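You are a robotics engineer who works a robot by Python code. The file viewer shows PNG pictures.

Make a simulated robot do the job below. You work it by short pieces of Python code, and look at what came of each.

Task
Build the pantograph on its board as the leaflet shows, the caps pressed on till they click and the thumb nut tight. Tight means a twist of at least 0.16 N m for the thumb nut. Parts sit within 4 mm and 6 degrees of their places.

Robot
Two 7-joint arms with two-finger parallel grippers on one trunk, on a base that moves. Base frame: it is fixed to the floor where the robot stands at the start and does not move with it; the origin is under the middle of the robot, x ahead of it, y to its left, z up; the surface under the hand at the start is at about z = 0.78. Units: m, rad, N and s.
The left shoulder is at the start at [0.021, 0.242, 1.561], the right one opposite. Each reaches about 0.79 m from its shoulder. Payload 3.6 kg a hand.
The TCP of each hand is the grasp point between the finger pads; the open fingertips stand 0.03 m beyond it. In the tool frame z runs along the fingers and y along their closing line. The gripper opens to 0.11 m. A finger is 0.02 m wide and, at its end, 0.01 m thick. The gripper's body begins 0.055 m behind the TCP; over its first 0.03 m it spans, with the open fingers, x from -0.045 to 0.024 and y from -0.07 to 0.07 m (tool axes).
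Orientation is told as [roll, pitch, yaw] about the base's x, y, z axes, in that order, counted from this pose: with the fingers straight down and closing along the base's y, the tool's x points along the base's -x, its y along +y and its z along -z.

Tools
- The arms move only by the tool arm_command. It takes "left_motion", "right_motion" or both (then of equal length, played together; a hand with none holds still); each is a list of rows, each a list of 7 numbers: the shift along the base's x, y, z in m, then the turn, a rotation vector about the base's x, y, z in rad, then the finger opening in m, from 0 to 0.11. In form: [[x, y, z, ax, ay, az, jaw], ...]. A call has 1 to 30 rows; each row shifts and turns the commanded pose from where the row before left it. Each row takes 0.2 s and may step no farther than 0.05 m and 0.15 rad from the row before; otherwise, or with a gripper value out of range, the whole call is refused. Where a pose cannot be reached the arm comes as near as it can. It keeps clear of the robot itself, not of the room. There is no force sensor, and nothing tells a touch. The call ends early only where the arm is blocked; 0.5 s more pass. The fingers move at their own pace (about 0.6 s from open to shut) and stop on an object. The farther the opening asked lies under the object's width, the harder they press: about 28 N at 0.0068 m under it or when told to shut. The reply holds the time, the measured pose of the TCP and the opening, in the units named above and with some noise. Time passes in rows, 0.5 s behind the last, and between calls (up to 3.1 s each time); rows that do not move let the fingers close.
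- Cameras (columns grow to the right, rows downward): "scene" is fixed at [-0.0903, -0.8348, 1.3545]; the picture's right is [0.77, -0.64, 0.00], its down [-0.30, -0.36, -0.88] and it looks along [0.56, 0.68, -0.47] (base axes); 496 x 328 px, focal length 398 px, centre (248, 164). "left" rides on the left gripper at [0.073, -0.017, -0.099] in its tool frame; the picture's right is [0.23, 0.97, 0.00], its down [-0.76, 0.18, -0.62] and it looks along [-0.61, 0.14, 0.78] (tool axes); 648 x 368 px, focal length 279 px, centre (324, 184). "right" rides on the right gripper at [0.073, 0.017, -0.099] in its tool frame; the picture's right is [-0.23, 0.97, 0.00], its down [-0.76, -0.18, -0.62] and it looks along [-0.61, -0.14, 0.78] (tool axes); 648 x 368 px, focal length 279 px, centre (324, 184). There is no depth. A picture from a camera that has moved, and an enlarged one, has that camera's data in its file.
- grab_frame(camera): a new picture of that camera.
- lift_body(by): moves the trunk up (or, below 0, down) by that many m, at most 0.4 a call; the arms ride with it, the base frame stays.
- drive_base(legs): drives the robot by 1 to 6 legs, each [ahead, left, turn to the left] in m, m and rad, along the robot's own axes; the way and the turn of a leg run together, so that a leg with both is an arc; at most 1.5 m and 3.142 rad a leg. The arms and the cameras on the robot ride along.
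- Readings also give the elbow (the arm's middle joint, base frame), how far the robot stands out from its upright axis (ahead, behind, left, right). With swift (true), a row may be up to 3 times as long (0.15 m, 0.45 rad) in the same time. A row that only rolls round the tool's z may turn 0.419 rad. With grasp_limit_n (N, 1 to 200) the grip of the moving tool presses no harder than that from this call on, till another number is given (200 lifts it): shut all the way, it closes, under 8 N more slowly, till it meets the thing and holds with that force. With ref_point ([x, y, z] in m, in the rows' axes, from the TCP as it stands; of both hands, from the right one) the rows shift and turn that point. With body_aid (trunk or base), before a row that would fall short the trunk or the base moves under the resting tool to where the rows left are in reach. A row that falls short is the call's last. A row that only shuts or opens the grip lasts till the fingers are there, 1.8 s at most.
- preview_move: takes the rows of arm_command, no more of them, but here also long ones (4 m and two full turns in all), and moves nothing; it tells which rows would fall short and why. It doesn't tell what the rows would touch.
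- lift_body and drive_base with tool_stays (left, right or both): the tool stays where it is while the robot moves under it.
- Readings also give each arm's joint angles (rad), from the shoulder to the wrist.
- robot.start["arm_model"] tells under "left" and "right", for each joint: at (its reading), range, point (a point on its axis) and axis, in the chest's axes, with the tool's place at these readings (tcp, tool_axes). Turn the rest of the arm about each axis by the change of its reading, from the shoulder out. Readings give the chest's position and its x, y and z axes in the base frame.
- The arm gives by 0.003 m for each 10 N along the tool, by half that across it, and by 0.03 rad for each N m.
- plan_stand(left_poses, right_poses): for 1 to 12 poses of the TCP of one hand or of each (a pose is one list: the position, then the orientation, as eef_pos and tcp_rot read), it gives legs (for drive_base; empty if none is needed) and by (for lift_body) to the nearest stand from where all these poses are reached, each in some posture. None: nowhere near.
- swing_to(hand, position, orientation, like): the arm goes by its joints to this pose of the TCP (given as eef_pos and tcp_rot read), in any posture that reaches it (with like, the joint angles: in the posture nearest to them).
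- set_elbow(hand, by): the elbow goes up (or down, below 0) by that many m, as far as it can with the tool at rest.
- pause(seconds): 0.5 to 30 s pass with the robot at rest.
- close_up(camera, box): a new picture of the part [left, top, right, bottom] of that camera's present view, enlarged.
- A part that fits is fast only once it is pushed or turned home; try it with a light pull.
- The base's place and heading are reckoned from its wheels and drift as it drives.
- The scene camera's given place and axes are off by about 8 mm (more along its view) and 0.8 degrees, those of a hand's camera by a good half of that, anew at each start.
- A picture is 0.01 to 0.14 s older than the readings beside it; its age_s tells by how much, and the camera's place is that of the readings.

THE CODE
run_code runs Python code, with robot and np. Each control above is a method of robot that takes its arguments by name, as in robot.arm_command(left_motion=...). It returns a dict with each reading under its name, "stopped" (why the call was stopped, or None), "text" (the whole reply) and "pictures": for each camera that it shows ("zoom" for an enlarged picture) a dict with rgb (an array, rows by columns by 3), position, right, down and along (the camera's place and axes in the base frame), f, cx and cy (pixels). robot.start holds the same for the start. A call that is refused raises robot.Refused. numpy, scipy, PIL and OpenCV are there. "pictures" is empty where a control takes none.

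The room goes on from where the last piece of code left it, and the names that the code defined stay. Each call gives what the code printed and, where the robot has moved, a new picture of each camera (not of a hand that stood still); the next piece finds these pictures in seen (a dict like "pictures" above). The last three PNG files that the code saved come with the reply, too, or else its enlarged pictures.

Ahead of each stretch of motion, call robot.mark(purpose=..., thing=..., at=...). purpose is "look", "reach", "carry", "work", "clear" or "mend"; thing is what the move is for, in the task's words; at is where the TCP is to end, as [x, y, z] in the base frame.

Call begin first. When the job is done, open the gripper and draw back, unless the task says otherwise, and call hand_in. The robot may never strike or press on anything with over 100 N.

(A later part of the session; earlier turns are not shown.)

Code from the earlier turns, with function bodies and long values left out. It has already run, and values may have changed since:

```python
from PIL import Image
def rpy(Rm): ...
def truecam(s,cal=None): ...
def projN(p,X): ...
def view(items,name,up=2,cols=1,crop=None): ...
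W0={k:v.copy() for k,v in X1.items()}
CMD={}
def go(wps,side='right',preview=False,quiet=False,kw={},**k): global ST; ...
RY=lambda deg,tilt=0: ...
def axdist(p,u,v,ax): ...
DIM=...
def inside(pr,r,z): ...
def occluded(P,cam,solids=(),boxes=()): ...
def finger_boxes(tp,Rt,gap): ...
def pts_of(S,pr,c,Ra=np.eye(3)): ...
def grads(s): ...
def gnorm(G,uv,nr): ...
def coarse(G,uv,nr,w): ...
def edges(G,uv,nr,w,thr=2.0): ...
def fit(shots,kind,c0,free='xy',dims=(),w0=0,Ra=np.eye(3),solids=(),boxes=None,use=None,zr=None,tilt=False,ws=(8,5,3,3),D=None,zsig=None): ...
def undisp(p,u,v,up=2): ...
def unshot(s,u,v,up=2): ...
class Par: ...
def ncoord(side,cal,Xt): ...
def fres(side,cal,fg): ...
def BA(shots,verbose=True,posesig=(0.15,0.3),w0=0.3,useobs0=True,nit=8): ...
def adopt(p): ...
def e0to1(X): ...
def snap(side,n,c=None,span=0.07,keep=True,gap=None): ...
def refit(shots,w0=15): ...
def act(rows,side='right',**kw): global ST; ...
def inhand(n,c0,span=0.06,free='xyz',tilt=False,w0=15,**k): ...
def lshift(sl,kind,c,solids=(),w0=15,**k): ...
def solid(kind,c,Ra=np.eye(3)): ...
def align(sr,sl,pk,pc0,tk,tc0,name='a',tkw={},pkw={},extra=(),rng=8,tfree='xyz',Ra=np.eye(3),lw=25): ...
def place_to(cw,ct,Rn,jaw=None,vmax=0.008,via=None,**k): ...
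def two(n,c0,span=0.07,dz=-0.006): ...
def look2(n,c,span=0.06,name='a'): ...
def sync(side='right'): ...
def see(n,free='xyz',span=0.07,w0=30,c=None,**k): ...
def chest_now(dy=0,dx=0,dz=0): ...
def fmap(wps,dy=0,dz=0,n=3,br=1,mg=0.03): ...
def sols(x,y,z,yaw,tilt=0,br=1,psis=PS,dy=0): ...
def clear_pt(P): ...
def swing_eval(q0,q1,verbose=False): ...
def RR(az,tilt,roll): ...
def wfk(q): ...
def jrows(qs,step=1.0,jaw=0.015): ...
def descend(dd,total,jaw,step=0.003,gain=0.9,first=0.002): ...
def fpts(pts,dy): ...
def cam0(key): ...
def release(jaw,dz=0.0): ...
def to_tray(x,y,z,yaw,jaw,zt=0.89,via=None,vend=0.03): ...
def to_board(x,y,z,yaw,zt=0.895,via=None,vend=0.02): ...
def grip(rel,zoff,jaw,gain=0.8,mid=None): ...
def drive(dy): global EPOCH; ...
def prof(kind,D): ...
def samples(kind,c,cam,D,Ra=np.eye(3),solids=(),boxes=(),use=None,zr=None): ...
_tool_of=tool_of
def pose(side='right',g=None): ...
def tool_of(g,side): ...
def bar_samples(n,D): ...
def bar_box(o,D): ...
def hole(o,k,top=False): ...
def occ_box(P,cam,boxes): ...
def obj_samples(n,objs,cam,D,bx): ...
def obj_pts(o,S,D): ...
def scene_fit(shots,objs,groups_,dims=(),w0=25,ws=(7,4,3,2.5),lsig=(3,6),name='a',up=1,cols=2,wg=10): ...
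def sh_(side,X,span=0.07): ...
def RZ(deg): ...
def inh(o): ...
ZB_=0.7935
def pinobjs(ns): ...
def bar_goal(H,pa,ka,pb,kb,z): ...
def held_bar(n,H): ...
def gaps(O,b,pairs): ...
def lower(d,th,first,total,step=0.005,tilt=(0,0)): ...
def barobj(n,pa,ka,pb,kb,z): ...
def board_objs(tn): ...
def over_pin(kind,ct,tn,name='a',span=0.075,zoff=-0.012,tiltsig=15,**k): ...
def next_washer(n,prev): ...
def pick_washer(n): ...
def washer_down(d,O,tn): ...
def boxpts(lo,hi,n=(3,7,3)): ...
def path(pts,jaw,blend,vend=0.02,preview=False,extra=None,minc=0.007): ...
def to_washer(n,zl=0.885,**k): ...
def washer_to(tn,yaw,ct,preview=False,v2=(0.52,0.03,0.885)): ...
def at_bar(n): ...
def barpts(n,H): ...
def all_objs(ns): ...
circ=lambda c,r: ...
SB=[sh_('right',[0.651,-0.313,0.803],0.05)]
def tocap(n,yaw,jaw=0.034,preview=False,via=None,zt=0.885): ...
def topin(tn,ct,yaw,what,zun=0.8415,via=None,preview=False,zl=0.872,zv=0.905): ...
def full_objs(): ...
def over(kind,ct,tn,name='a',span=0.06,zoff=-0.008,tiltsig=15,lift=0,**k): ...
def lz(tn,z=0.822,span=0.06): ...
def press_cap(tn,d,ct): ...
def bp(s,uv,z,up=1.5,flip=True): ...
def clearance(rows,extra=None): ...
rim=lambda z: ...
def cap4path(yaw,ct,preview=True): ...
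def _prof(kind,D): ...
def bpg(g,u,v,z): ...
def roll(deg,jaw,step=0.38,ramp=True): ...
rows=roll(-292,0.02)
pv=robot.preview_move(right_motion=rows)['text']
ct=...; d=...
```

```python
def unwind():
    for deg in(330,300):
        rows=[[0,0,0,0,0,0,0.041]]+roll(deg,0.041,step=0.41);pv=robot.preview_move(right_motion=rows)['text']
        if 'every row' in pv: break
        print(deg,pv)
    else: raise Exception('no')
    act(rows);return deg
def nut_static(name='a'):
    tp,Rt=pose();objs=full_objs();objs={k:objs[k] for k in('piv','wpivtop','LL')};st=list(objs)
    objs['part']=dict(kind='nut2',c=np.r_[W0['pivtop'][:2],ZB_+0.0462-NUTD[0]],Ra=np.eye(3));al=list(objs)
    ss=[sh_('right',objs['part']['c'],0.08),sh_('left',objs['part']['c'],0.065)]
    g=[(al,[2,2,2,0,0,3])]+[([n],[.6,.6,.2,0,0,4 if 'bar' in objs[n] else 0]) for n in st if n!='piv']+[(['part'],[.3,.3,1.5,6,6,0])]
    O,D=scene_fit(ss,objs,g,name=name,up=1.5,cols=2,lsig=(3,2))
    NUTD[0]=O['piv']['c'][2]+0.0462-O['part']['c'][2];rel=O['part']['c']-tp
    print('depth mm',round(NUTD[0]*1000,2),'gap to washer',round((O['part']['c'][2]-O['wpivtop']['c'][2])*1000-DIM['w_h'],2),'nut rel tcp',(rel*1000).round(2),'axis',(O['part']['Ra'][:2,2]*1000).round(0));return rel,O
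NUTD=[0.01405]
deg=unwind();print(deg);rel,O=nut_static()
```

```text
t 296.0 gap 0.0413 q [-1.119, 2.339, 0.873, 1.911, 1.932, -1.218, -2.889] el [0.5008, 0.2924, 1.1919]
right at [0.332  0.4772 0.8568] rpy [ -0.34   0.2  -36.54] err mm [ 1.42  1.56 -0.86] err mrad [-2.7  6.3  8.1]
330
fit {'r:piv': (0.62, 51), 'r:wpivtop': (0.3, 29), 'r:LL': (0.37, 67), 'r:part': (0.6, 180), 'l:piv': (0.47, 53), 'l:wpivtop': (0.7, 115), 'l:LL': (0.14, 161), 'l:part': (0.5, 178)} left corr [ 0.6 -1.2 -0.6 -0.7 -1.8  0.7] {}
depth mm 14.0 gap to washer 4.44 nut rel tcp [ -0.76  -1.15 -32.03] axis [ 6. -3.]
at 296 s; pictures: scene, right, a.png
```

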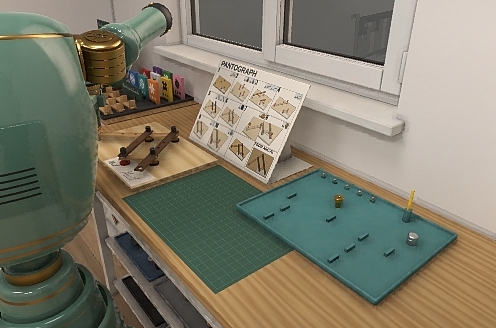

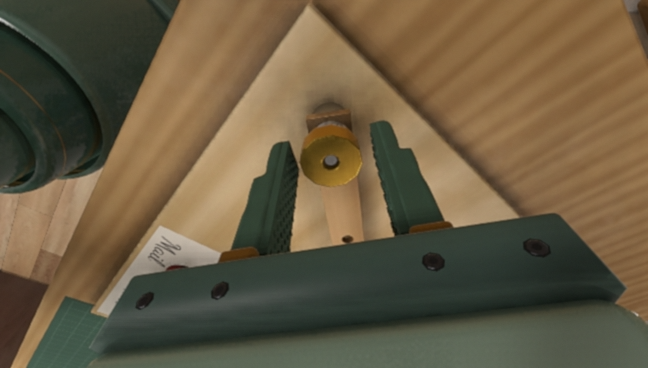

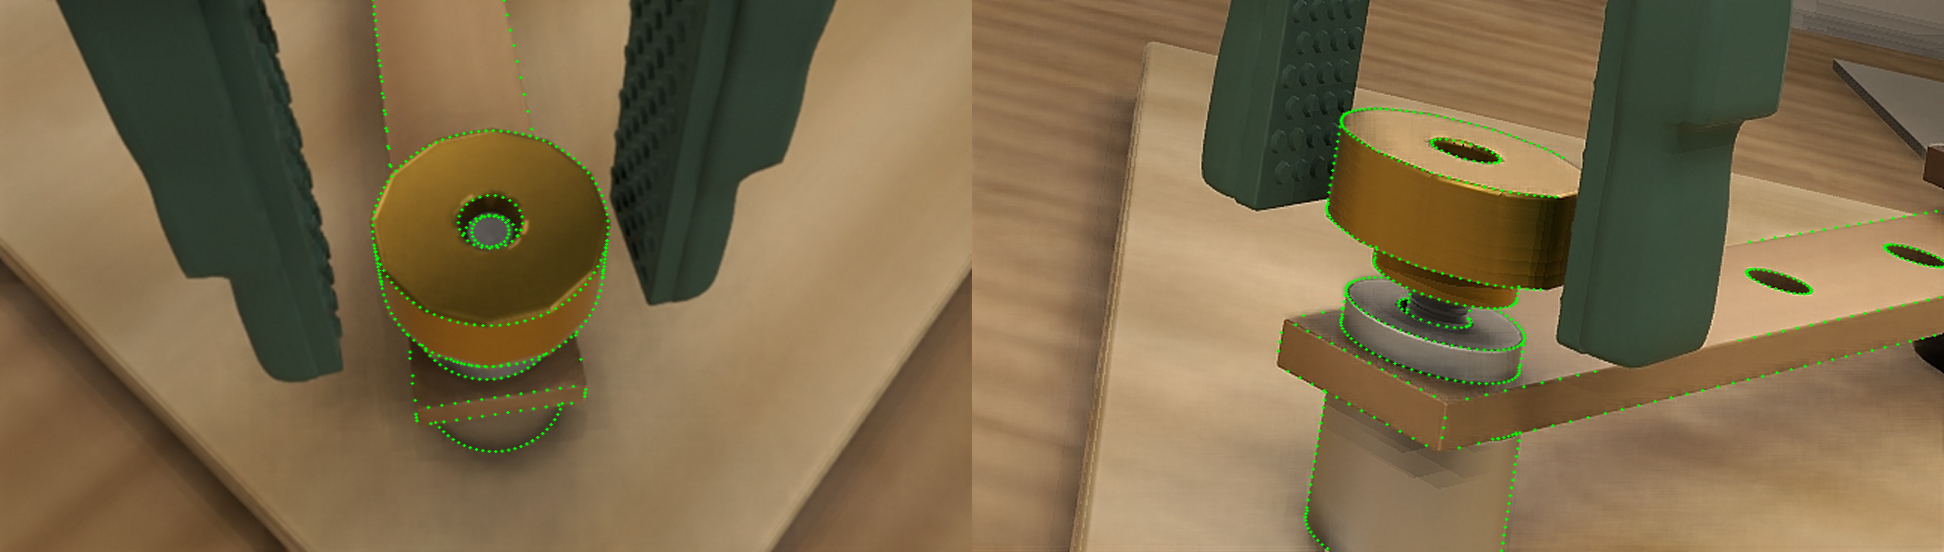

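```python
def stroke(rel,deg=330,gain=0.6,feed=0.0):
    rows=[]
    if np.hypot(*rel[:2])>0.0006 or feed: rows.append([rel[0]*gain,rel[1]*gain,-feed,0,0,0,0.036])
    rows+=[[0,0,0,0,0,0,0.02]]+roll(-deg,0.02)
    pv=robot.preview_move(right_motion=[[float(v) for v in r] for r in rows])['text']
    if 'every row' not in pv: raise Exception(pv)
    act(rows);return nut_static()
rel,O=stroke(rel)
if NUTD[0]>0.0148 and NUTD[0]<0.0165:
    deg=unwind();rel,O=nut_static('b')
```

```text
t 300.8 gap 0.0306 q [-0.93, 2.515, 0.56, 1.911, 2.012, -0.918, 2.752] el [0.4652, 0.3125, 1.2417]
right at [0.3317 0.4761 0.8553] rpy [-0.31  0.3  -6.79] err mm [ 1.54  1.11 -2.33] err mrad [-4.7  5.8  3.6]
fit {'r:piv': (0.33, 76), 'r:wpivtop': (0.19, 17), 'r:LL': (0.18, 39), 'r:part': (0.81, 138), 'l:piv': (0.69, 66), 'l:wpivtop': (0.48, 110), 'l:LL': (0.17, 160), 'l:part': (0.51, 167)} left corr [ 0.5 -0.2 -1.   0.1 -0.8  0.4] {}
depth mm 15.1 gap to washer 3.32 nut rel tcp [  0.28  -0.19 -31.68] axis [ 9. -3.]
t 304.9 gap 0.0413 q [-1.101, 2.334, 0.871, 1.93, 1.934, -1.225, -2.878] el [0.5032, 0.2877, 1.1934]
right at [0.3298 0.4757 0.8583] rpy [ -0.14   0.25 -36.51] err mm [-0.37  0.67  0.66] err mrad [0.6 4.9 8.6]
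fit {'r:piv': (0.86, 47), 'r:wpivtop': (0.33, 17), 'r:LL': (0.31, 53), 'r:part': (0.49, 176), 'l:piv': (0.5, 65), 'l:wpivtop': (0.54, 111), 'l:LL': (0.17, 139), 'l:part': (0.53, 181)} left corr [-1.1 -0.  -0.3 -0.2 -1.4  0.6] {}
depth mm 15.03 gap to washer 3.31 nut rel tcp [  0.6    0.04 -34.54] axis [ 7. -3.]
at 305 s; pictures: scene, a.png, b.png
```

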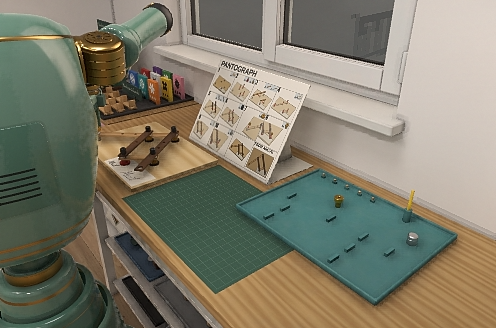

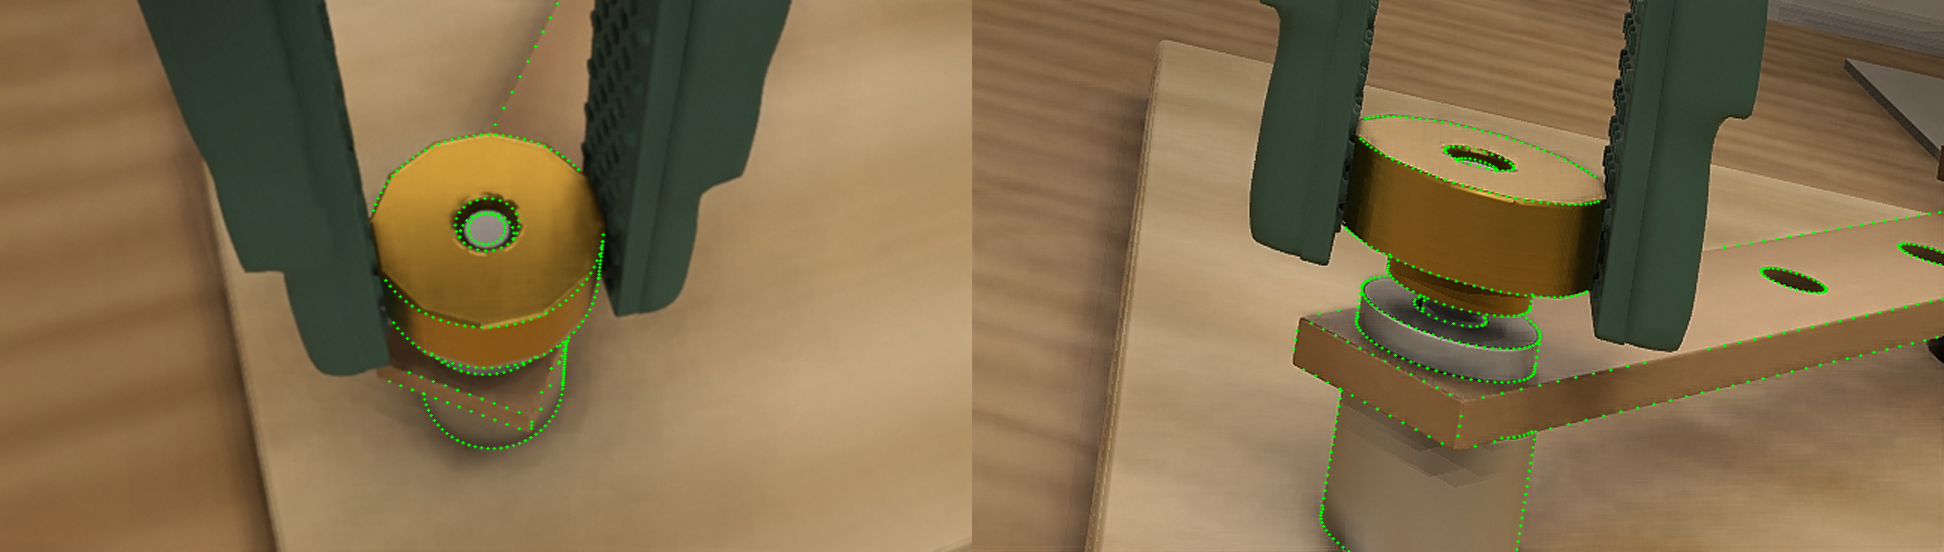

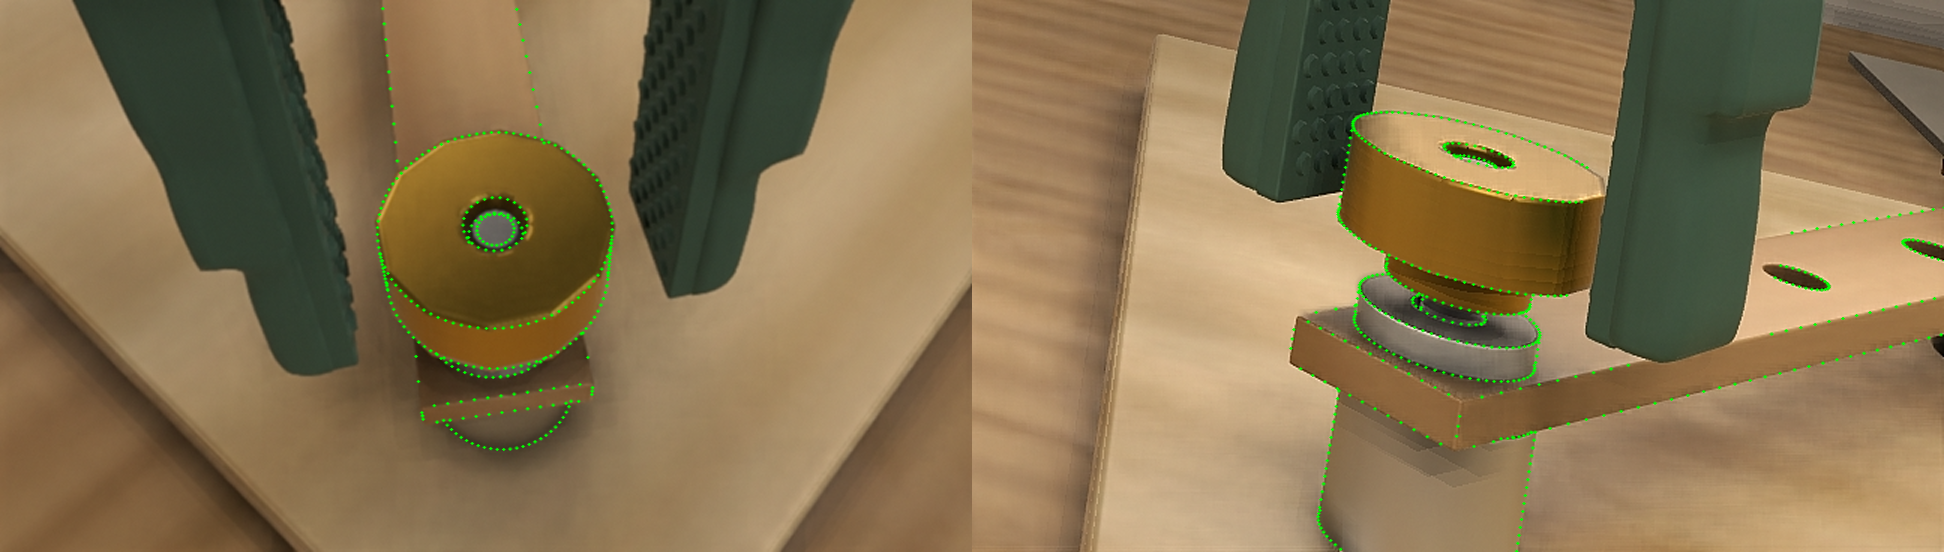

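```python
for i in range(2):
    z_before=NUTD[0]
    rel,O=stroke(rel,feed=0.0015 if i==0 else 0.001)
    if NUTD[0]-z_before<0.0008: print('short feed');break
    deg=unwind();rel,O=nut_static('b')
```

```text
t 309.8 gap 0.0294 q [-0.93, 2.515, 0.562, 1.908, 2.016, -0.922, 2.752] el [0.4657, 0.3135, 1.2447]
right at [0.3315 0.4757 0.8549] rpy [-0.41  0.24 -6.91] err mm [ 1.02  0.65 -1.23] err mrad [-6.6  5.1  1.6]
fit {'r:piv': (0.5, 82), 'r:wpivtop': (0.38, 13), 'r:LL': (0.23, 38), 'r:part': (0.55, 122), 'l:piv': (0.57, 73), 'l:wpivtop': (0.52, 104), 'l:LL': (0.18, 155), 'l:part': (0.5, 158)} left corr [ 0.2 -0.6 -0.  -0.2 -1.1  0.3] {}
depth mm 16.11 gap to washer 2.2 nut rel tcp [  0.02  -0.21 -31.88] axis [ 9. -2.]
t 313.9 gap 0.0414 q [-1.122, 2.342, 0.867, 1.913, 1.923, -1.213, -2.883] el [0.5004, 0.2941, 1.1966]
right at [0.3309 0.476  0.8554] rpy [ -0.17  -0.01 -36.47] err mm [ 0.36  0.97 -0.74] err mrad [-2.5  1.6  9.2]
fit {'r:piv': (0.52, 43), 'r:wpivtop': (0.61, 14), 'r:LL': (0.31, 53), 'r:part': (0.64, 184), 'l:piv': (0.47, 75), 'l:wpivtop': (0.66, 102), 'l:LL': (0.15, 133), 'l:part': (0.53, 182)} left corr [ 0.   0.1 -0.7 -0.2 -1.6  0.7] {}
depth mm 16.09 gap to washer 2.24 nut rel tcp [ -0.22   0.07 -32.9 ] axis [ 7. -4.]
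t 319.1 gap 0.031 q [-0.923, 2.512, 0.562, 1.918, 2.002, -0.922, 2.763] el [0.4674, 0.3109, 1.2422]
right at [0.3307 0.4758 0.8525] rpy [-0.09  0.17 -6.75] err mm [ 0.36  0.77 -2.68] err mrad [-1.2  3.2  4.3]
fit {'r:piv': (0.52, 87), 'r:wpivtop': (0.4, 9), 'r:LL': (0.2, 37), 'r:part': (0.54, 144), 'l:piv': (0.49, 87), 'l:wpivtop': (0.36, 89), 'l:LL': (0.17, 154), 'l:part': (0.37, 164)} left corr [ 0.1 -0.1 -1.  -0.1 -1.6  0.9] {}
depth mm 17.25 gap to washer 1.05 nut rel tcp [  0.3   -0.18 -31.87] axis [ 8. -0.]
t 324.1 gap 0.0406 q [-1.14, 2.346, 0.871, 1.902, 1.92, -1.206, -2.889] el [0.5003, 0.2913, 1.1921]
right at [0.331  0.4761 0.8537] rpy [ -0.41   0.07 -36.68] err mm [ 0.62  1.04 -1.43] err mrad [-4.9  5.2  5.5]
fit {'r:piv': (0.79, 61), 'r:wpivtop': (0.91, 11), 'r:LL': (0.27, 50), 'r:part': (0.6, 180), 'l:piv': (0.4, 91), 'l:wpivtop': (0.56, 88), 'l:LL': (0.15, 129), 'l:part': (0.51, 175)} left corr [ 1.1  0.4 -0.6 -0.2 -1.4  0.6] {}
depth mm 17.14 gap to washer 1.19 nut rel tcp [  0.79   0.14 -32.45] axis [ 4. -1.]
at 324 s; pictures: scene, right, a.png, b.png
```

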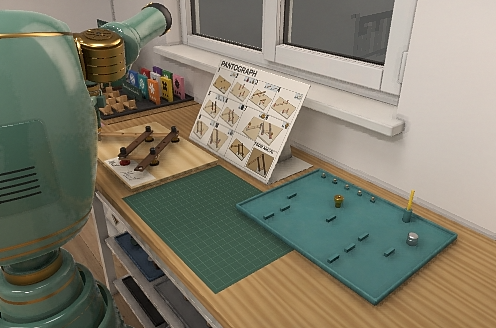

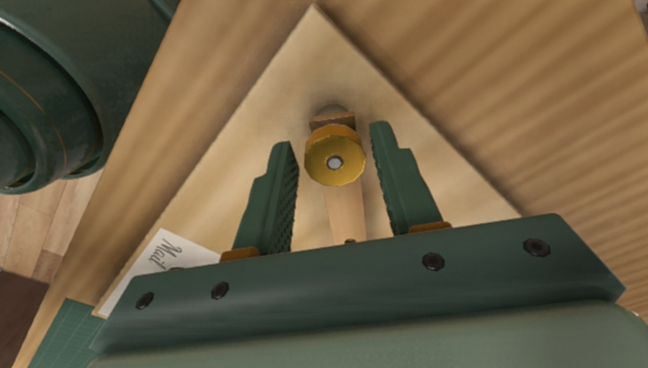

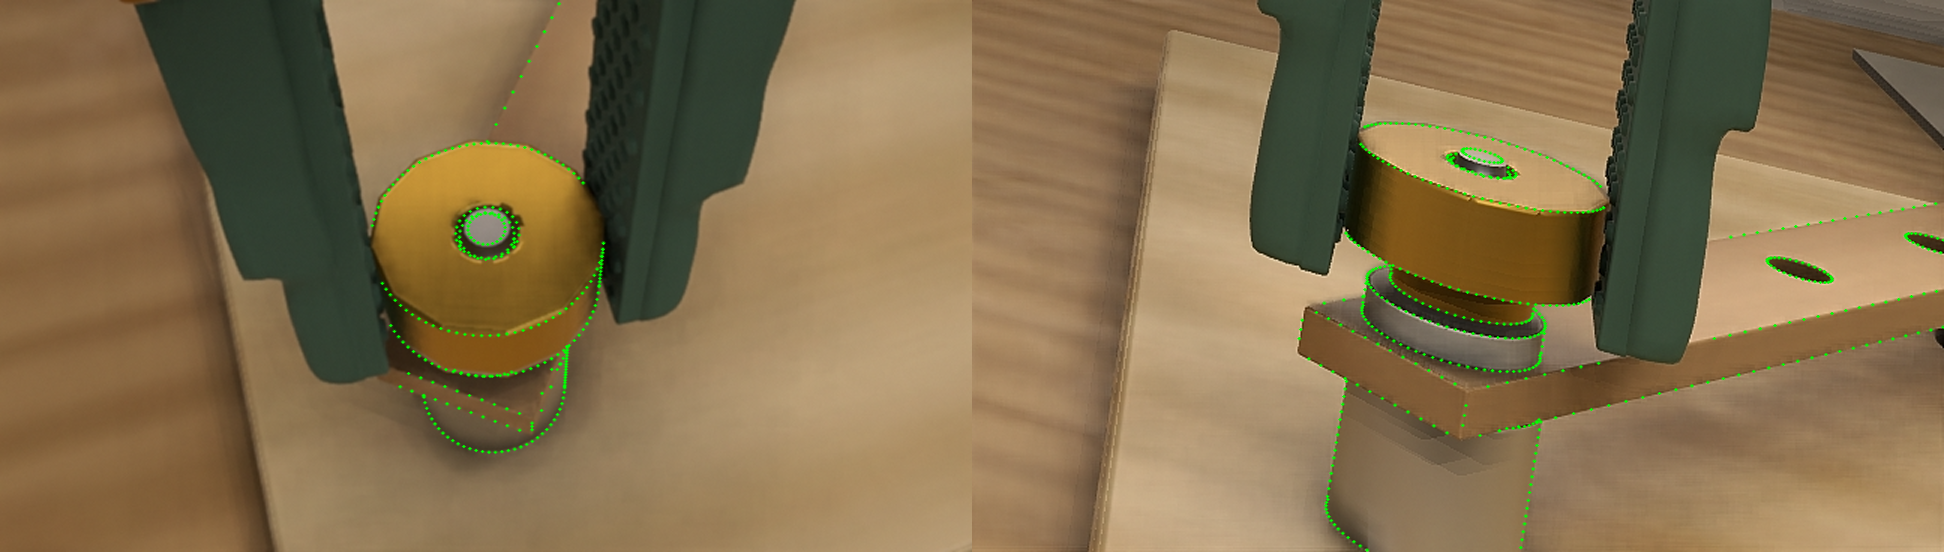

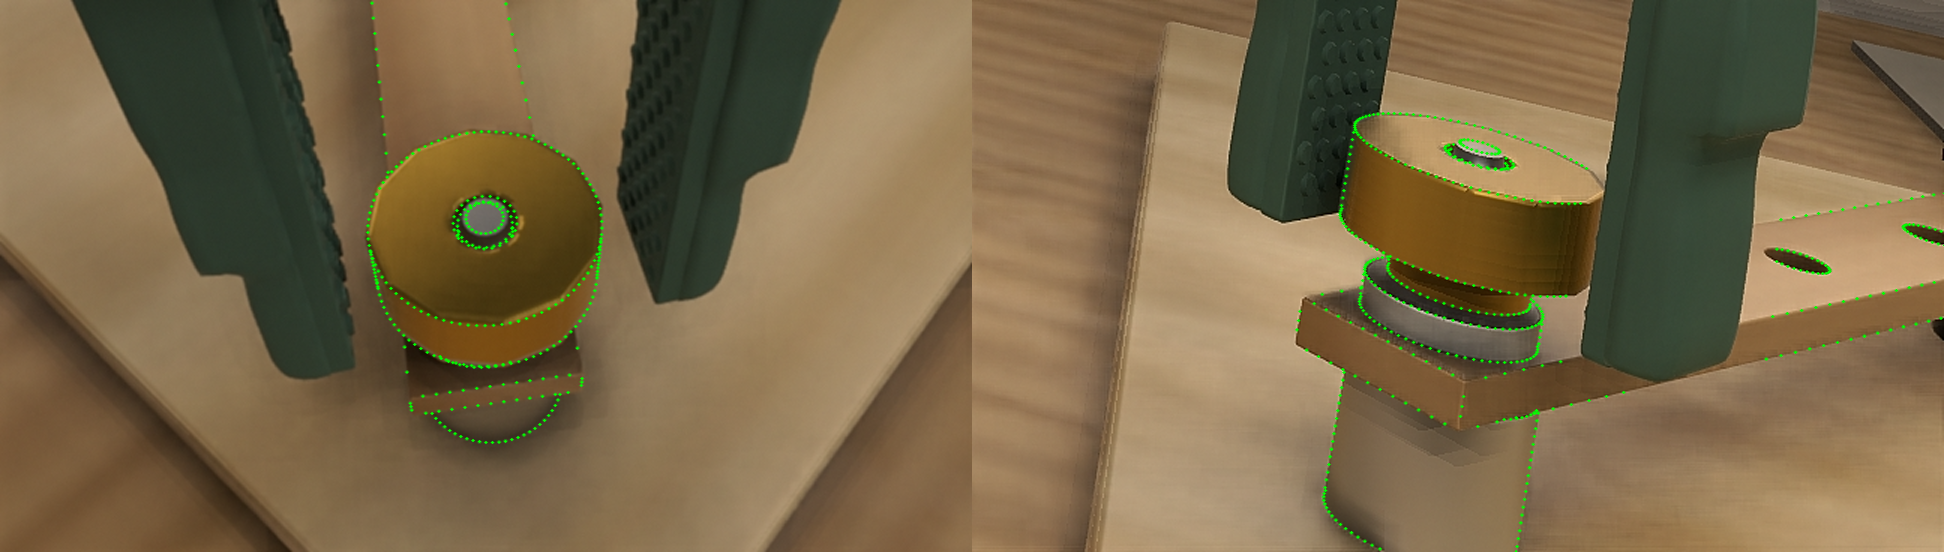

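```python
from scipy.ndimage import map_coordinates
def nut_phase(O,name=None):
    c=O['part']['c']+[0,0,(DIM['col_h']+DIM['nut_h'])/1000];s=sh_('right',c,0.045);cam=truecam(s);Rt=s['Rt'];tp,_=pose()
    c=c+(s['tp']-tp)
    yaw=rpy(Rt)[2];ex=np.array([np.cos(yaw),np.sin(yaw),0]);ey=np.array([-np.sin(yaw),np.cos(yaw),0])
    g=np.linspace(-0.02,0.02,400);X,Y=np.meshgrid(g,g);P=c+X[...,None]*ex+Y[...,None]*ey;uv=projN(cam,P.reshape(-1,3))
    im=np.stack([map_coordinates(s['rgb'][...,k].astype(float),[uv[:,1]-0.5,uv[:,0]-0.5],order=1).reshape(400,400) for k in range(3)],-1)
    # outline on the far half (+x of the hand's yaw frame is the far side)
    an=np.radians(np.arange(-68,68.1,1.0));rr=np.arange(0.0135,0.0185,0.00005);out=[]
    lab=im[...,0]-im[...,2];lab2=im.mean(-1)
    for a in an:
        co=[(rr*np.sin(a)+0.02)/0.04*399,(rr*np.cos(a)+0.02)/0.04*399]
        pr=np.stack([map_coordinates(im[...,k],co,order=1) for k in range(3)],-1);gr=np.linalg.norm(pr[6:]-pr[:-6],axis=1);i=np.argmax(gr)
        w=gr[max(0,i-4):i+5]**3;out.append((rr[3:-3][max(0,i-4):i+5]@w)/w.sum())
    out=np.array(out);best=None
    for ph in np.arange(0,30,0.25):
        m=0.0155/np.cos((an-np.radians(ph)+np.pi/12)%(np.pi/6)-np.pi/12);A=np.c_[np.ones_like(an),np.cos(an),np.sin(an)]
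        r=out-m;w=np.ones_like(r)
        for _ in range(4):
            x=np.linalg.lstsq(A*w[:,None],r*w,rcond=None)[0];e=r-A@x;w=1/np.sqrt(1+(e/0.0001)**2)
        cst=np.log1p((e/0.0001)**2).mean()
        if best is None or cst<best[0]: best=(cst,ph)
    ph=(best[1]+15)%30-15
    ys=np.mean([rpy(_tool_of(robot.grab_frame(camera='right')['pictures']['right'],'right')[1])[2] for _ in range(6)]);lag=(ys-rpy(CMD['right'][1])[2]+np.pi)%(2*np.pi)-np.pi
    print('flat vs fingers deg',ph,'cost',round(best[0],2),'| hand yaw',round(np.degrees(yaw),1),'lag mrad',round(lag*1000,1))
    return ph,im[::-1].clip(0,255).astype(np.uint8)
ph,im=nut_phase(O);NI=[im];Image.fromarray(im).resize((800,800)).save('a.png')
print([round(rpy(_tool_of(robot.grab_frame(camera='right')['pictures']['right'],'right')[1])[2],4) for _ in range(4)])
```

```text
flat vs fingers deg 11.0 cost 0.5 | hand yaw -36.7 lag mrad 5.3
[np.float64(-0.6405), np.float64(-0.6405), np.float64(-0.6405), np.float64(-0.6405)]
at 324 s; pictures: a.png
```

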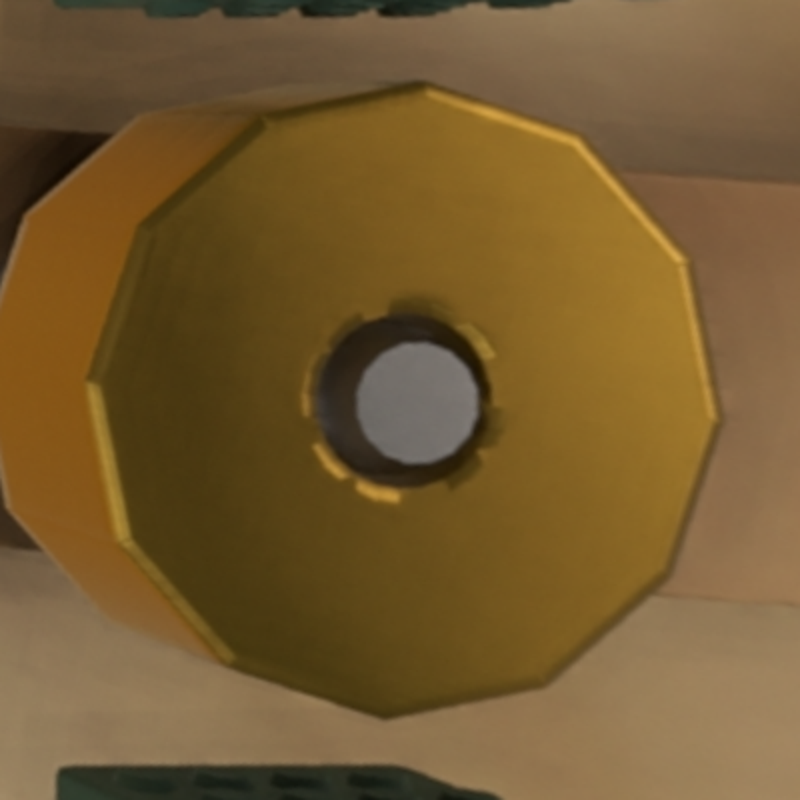

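```python
act([[rel[0]*0.5,rel[1]*0.5,-0.0008,0,0,0,0.036],[0,0,0,0,0,0,0.02],[0,0,0,0,0,0,0.02]])
rel,O=nut_static(None);ph0,im=nut_phase(O);NI=[im]
act(roll(-165,0.02))
rel,O=nut_static();ph,im=nut_phase(O);NI.append(im)
Image.fromarray(np.hstack(NI)).save('b.png')
```

```text
t 325.5 gap 0.0312 q [-1.14, 2.347, 0.869, 1.904, 1.911, -1.203, -2.883] el [0.4998, 0.2923, 1.1927]
right at [0.3306 0.4767 0.853 ] rpy [ -0.18   0.03 -36.66] err mm [-0.18  1.59 -1.34] err mrad [-2.1  2.3  5.9]
fit {'r:piv': (0.72, 56), 'r:wpivtop': (0.99, 11), 'r:LL': (0.17, 53), 'r:part': (0.59, 150), 'l:piv': (0.36, 88), 'l:wpivtop': (0.35, 69), 'l:LL': (0.18, 148), 'l:part': (0.43, 144)} left corr [ 0.3  0.2  0.  -0.4 -1.7  0.4] {}
depth mm 17.19 gap to washer 1.13 nut rel tcp [  0.43  -0.5  -31.27] axis [ 5. -2.]
flat vs fingers deg 11.25 cost 0.81 | hand yaw -36.7 lag mrad 5.0
t 327.6 gap 0.0314 q [-0.955, 2.468, 0.627, 1.923, 1.972, -1.002, -0.07] el [0.4748, 0.3105, 1.2318]
right at [0.3331 0.4757 0.8518] rpy [ -0.12   0.42 158.35] err mm [ 2.37  0.57 -2.59] err mrad [-0.8 -7.6  6. ]
fit {'r:piv': (0.85, 35), 'r:wpivtop': (0.57, 13), 'r:LL': (0.23, 20), 'r:part': (0.67, 153), 'l:piv': (0.63, 87), 'l:wpivtop': (0.57, 89), 'l:LL': (0.17, 149), 'l:part': (0.55, 166)} left corr [ 1.9  0.2 -0.5 -0.6 -1.9  0.5] {}
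depth mm 17.8 gap to washer 0.51 nut rel tcp [ -0.45   0.36 -31.05] axis [ 4. -2.]
flat vs fingers deg -8.5 cost 1.38 | hand yaw 158.3 lag mrad 6.7
at 328 s; pictures: scene, right, a.png, b.png
```

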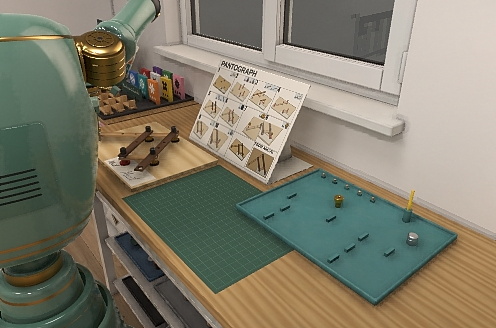

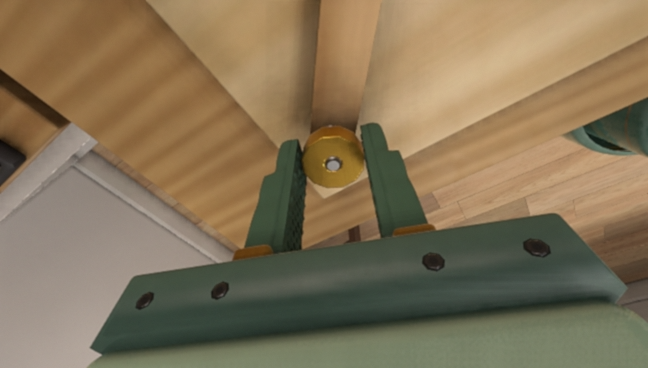

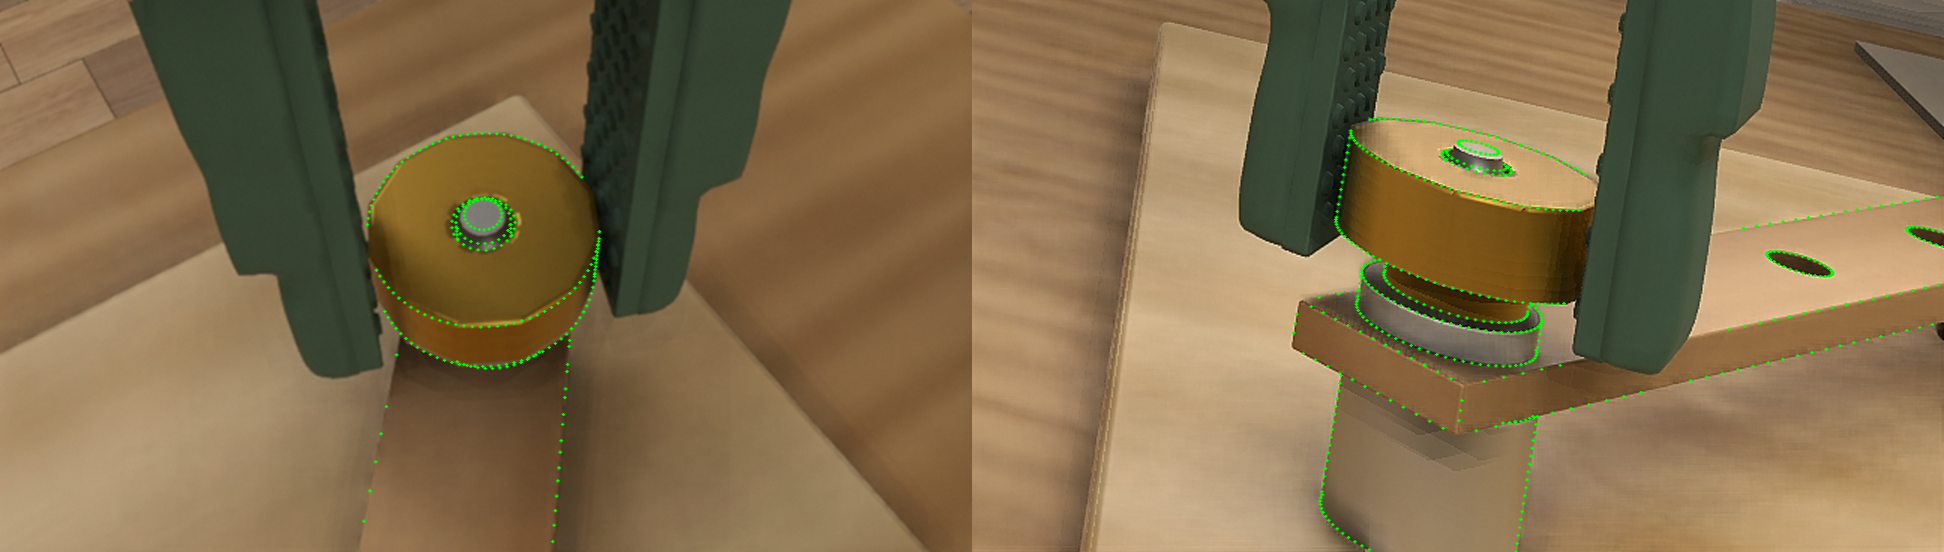

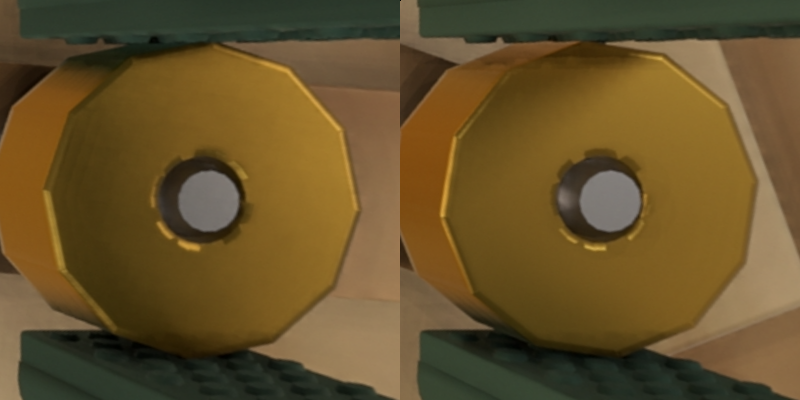

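```python
act(roll(-25,0.02,step=0.15))
rel,O=nut_static();ph,im=nut_phase(O);NI.append(im)
Image.fromarray(np.hstack(NI[-3:])).save('b.png')
```

```text
t 328.8 gap 0.0293 q [-0.948, 2.475, 0.614, 1.92, 1.984, -0.986, 0.342] el [0.4751, 0.3087, 1.2323]
right at [0.3331 0.4756 0.8518] rpy [ -0.02   0.32 133.64] err mm [ 2.31  0.46 -2.53] err mrad [-3.8 -4.1 11.2]
fit {'r:piv': (0.59, 59), 'r:wpivtop': (0.24, 11), 'r:LL': (0.43, 25), 'r:part': (0.53, 124), 'l:piv': (0.61, 95), 'l:wpivtop': (0.3, 62), 'l:LL': (0.19, 150), 'l:part': (0.38, 123)} left corr [ 1.1  0.1 -1.5 -0.7 -1.4  0.2] {}
depth mm 17.87 gap to washer 0.48 nut rel tcp [ -0.63   0.74 -31.76] axis [ 2. -1.]
flat vs fingers deg 8.75 cost 1.37 | hand yaw 133.6 lag mrad 11.7
at 329 s; pictures: scene, right, a.png, b.png
```

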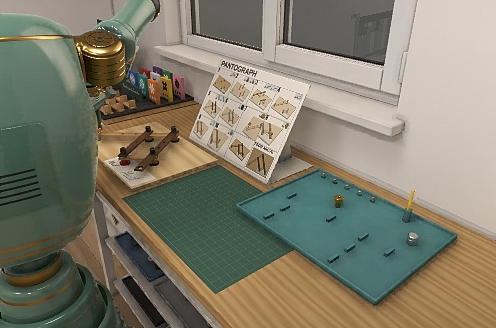

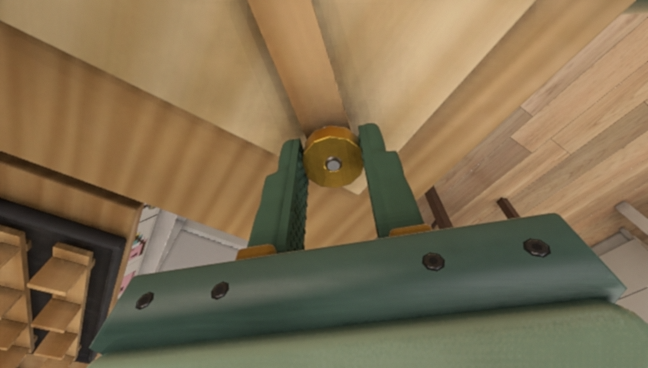

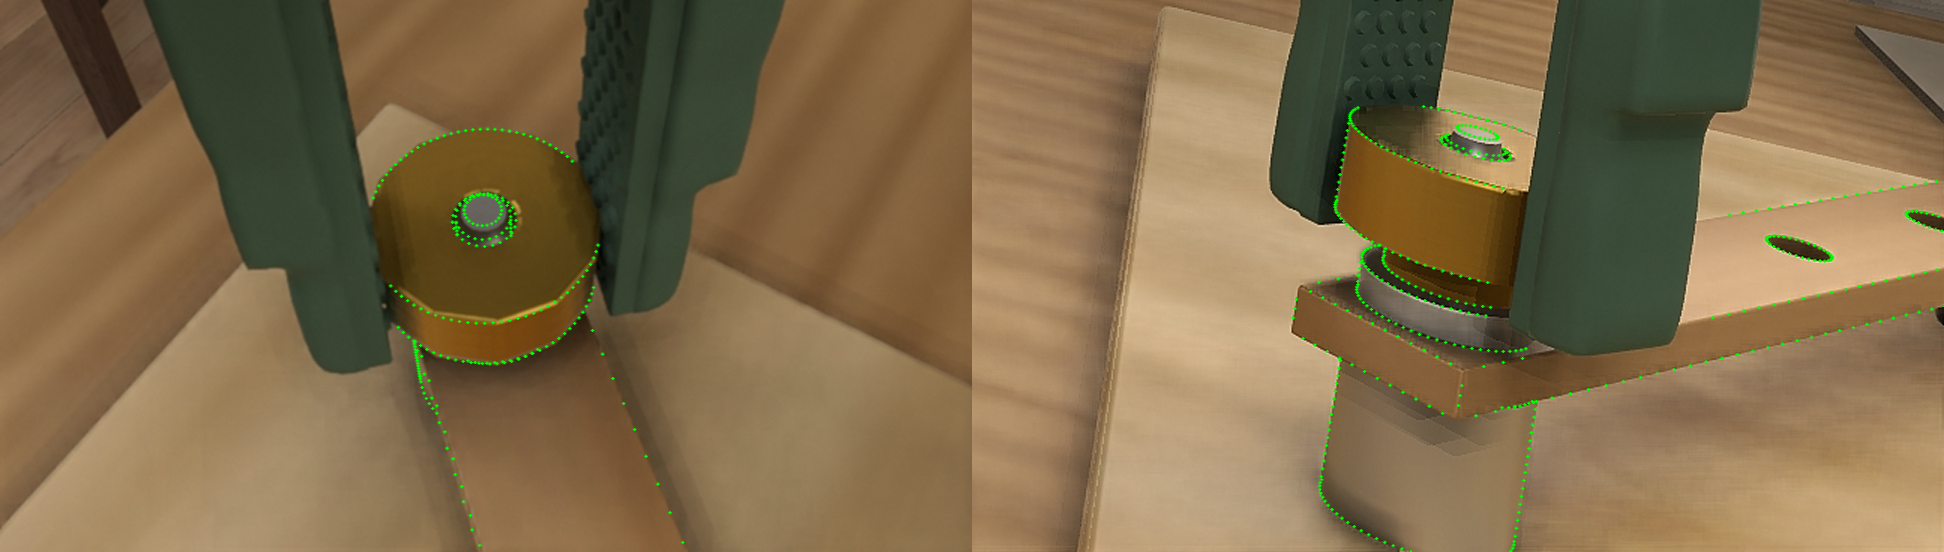

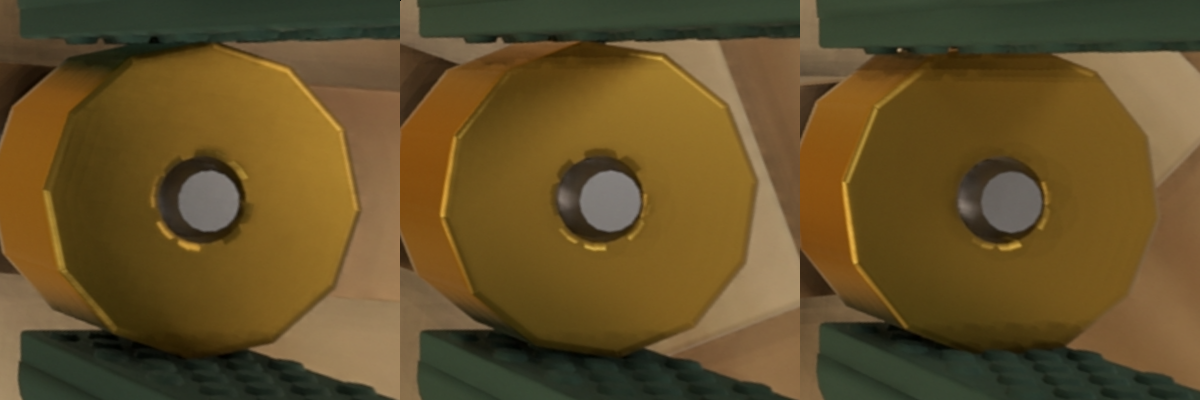

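```python
act([[0,0,-0.001,0,0,0,0.02],[0,0,0,0,0,0,0.02]]+roll(-20,0.02,step=0.12),grasp_limit_n=22)
rel,O=nut_static();ph,im=nut_phase(O);NI.append(im)
Image.fromarray(np.hstack(NI[-3:])).save('b.png')
G_load=robot.grab_frame(camera='right')['pictures']['right']
```

```text
t 330.4 gap 0.0306 q [-0.967, 2.475, 0.627, 1.911, 1.979, -0.991, 0.686] el [0.4758, 0.3101, 1.2287]
right at [0.3325 0.476  0.8518] rpy [ -0.05   0.34 114.14] err mm [ 1.72  0.87 -1.58] err mrad [-5.  -3.2 19.8]
fit {'r:piv': (0.6, 78), 'r:wpivtop': (1.11, 11), 'r:LL': (0.26, 29), 'r:part': (0.67, 147), 'l:piv': (0.31, 75), 'l:wpivtop': (0.34, 47), 'l:LL': (0.16, 151), 'l:part': (0.47, 92)} left corr [ 1.9 -0.5 -1.3 -0.9 -1.5  0.4] {}
depth mm 17.92 gap to washer 0.52 nut rel tcp [  0.12   0.05 -31.42] axis [2. 1.]
flat vs fingers deg -8.5 cost 1.24 | hand yaw 114.1 lag mrad 19.9
at 330 s; pictures: scene, right, a.png, b.png
```

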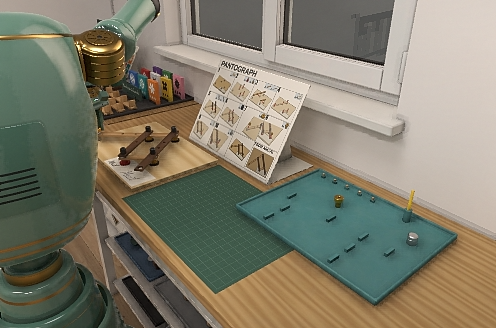

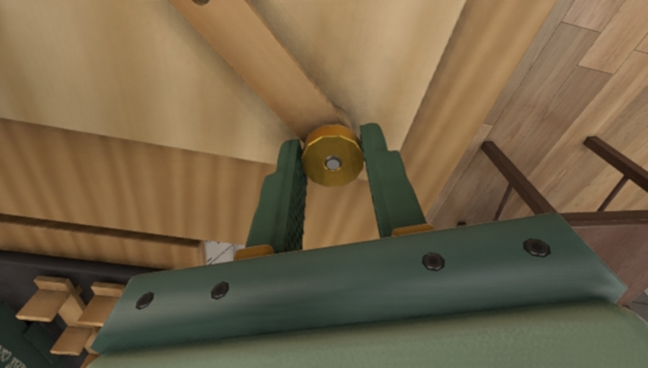

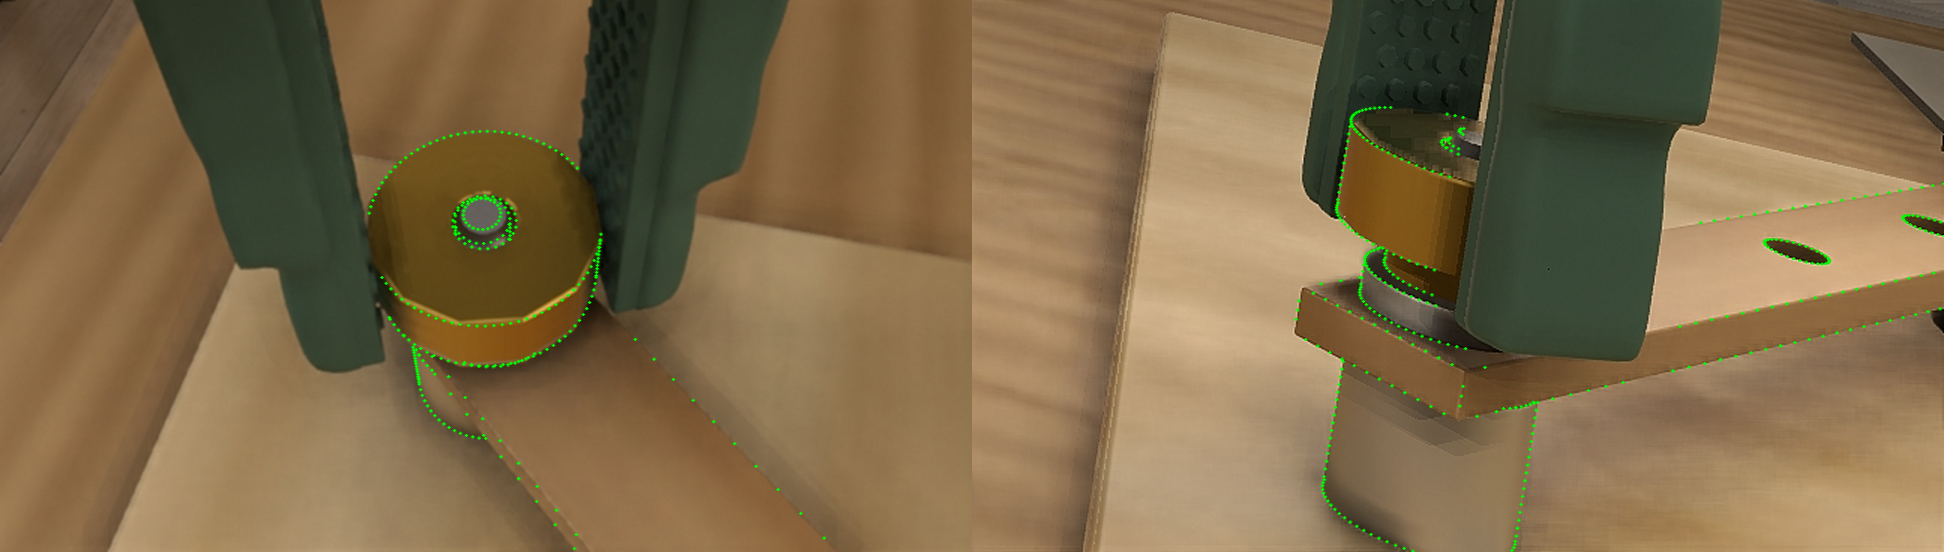

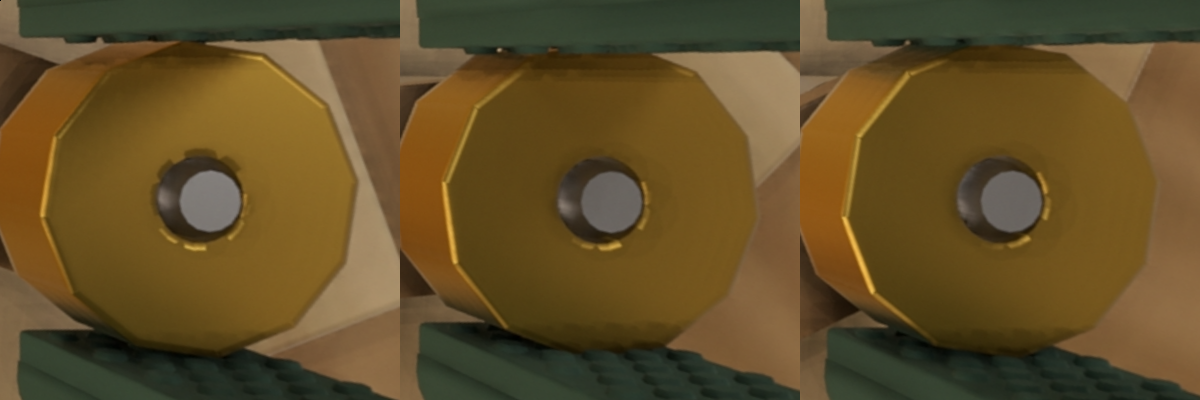

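```python
robot.mark(purpose='clear',thing='thumb nut',at=[0.36,0.44,0.9])
act([[0,0,0,0,0,0,0.042]],grasp_limit_n=200)
rel,O=nut_static();ph,im=nut_phase(O)
# bush size from the stored pictures
for k,v in dict(bu_r=11.7,bu_h=29.0,bu_rs=7.2,bu_zs=19.5,bu_ri=4.0).items(): DIM[k]=v
fs=[]
for s in SB:
    f=fit([s],'bush',np.r_[0.651,-0.313,0.7865],free='xy',w0=30);print(f['c'],f['med']);fs.append(f['items'][0])
f=fit(SB[:2],'bush',f['c'],free='xy',w0=30,dims=('bu_r','bu_h','bu_rs','bu_zs','bu_ri'));print(f['c'],{k:round(v,2) for k,v in f['D'].items() if k[:3]=='bu_'},f['med'])
view(fs+f['items'][:1],'b',up=1.5,cols=2)
```

```text
t 331.0 gap 0.0417 q [-0.967, 2.473, 0.623, 1.913, 1.977, -0.99, 0.696] el [0.4749, 0.3123, 1.2335]
right at [0.3315 0.4757 0.8523] rpy [ -0.04   0.33 113.56] err mm [ 0.75  0.55 -1.08] err mrad [-5.  -2.9  9.8]
fit {'r:piv': (0.61, 76), 'r:wpivtop': (0.86, 12), 'r:LL': (0.25, 35), 'r:part': (0.67, 181), 'l:piv': (0.32, 83), 'l:wpivtop': (0.25, 50), 'l:LL': (0.19, 136), 'l:part': (0.48, 117)} left corr [ 0.4  0.3 -0.4 -0.8 -1.5  0.3] {}
depth mm 17.87 gap to washer 0.55 nut rel tcp [ -0.42   1.04 -30.99] axis [1. 0.]
flat vs fingers deg -8.25 cost 0.24 | hand yaw 113.6 lag mrad 9.9
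[ 0.6509 -0.3133  0.7865] 0.859637130227314
[ 0.6493 -0.313   0.7865] 0.6351438090127206
[ 0.6502 -0.3134  0.7865] 0.7139911741480442
[ 0.653  -0.3111  0.7865] {'bu_r': np.float64(12.38), 'bu_h': np.float64(23.54), 'bu_rs': np.float64(9.13), 'bu_zs': np.float64(13.16), 'bu_ri': np.float64(4.22)} 0.4407181655565649
at 331 s; pictures: scene, right, a.png, b.png
```

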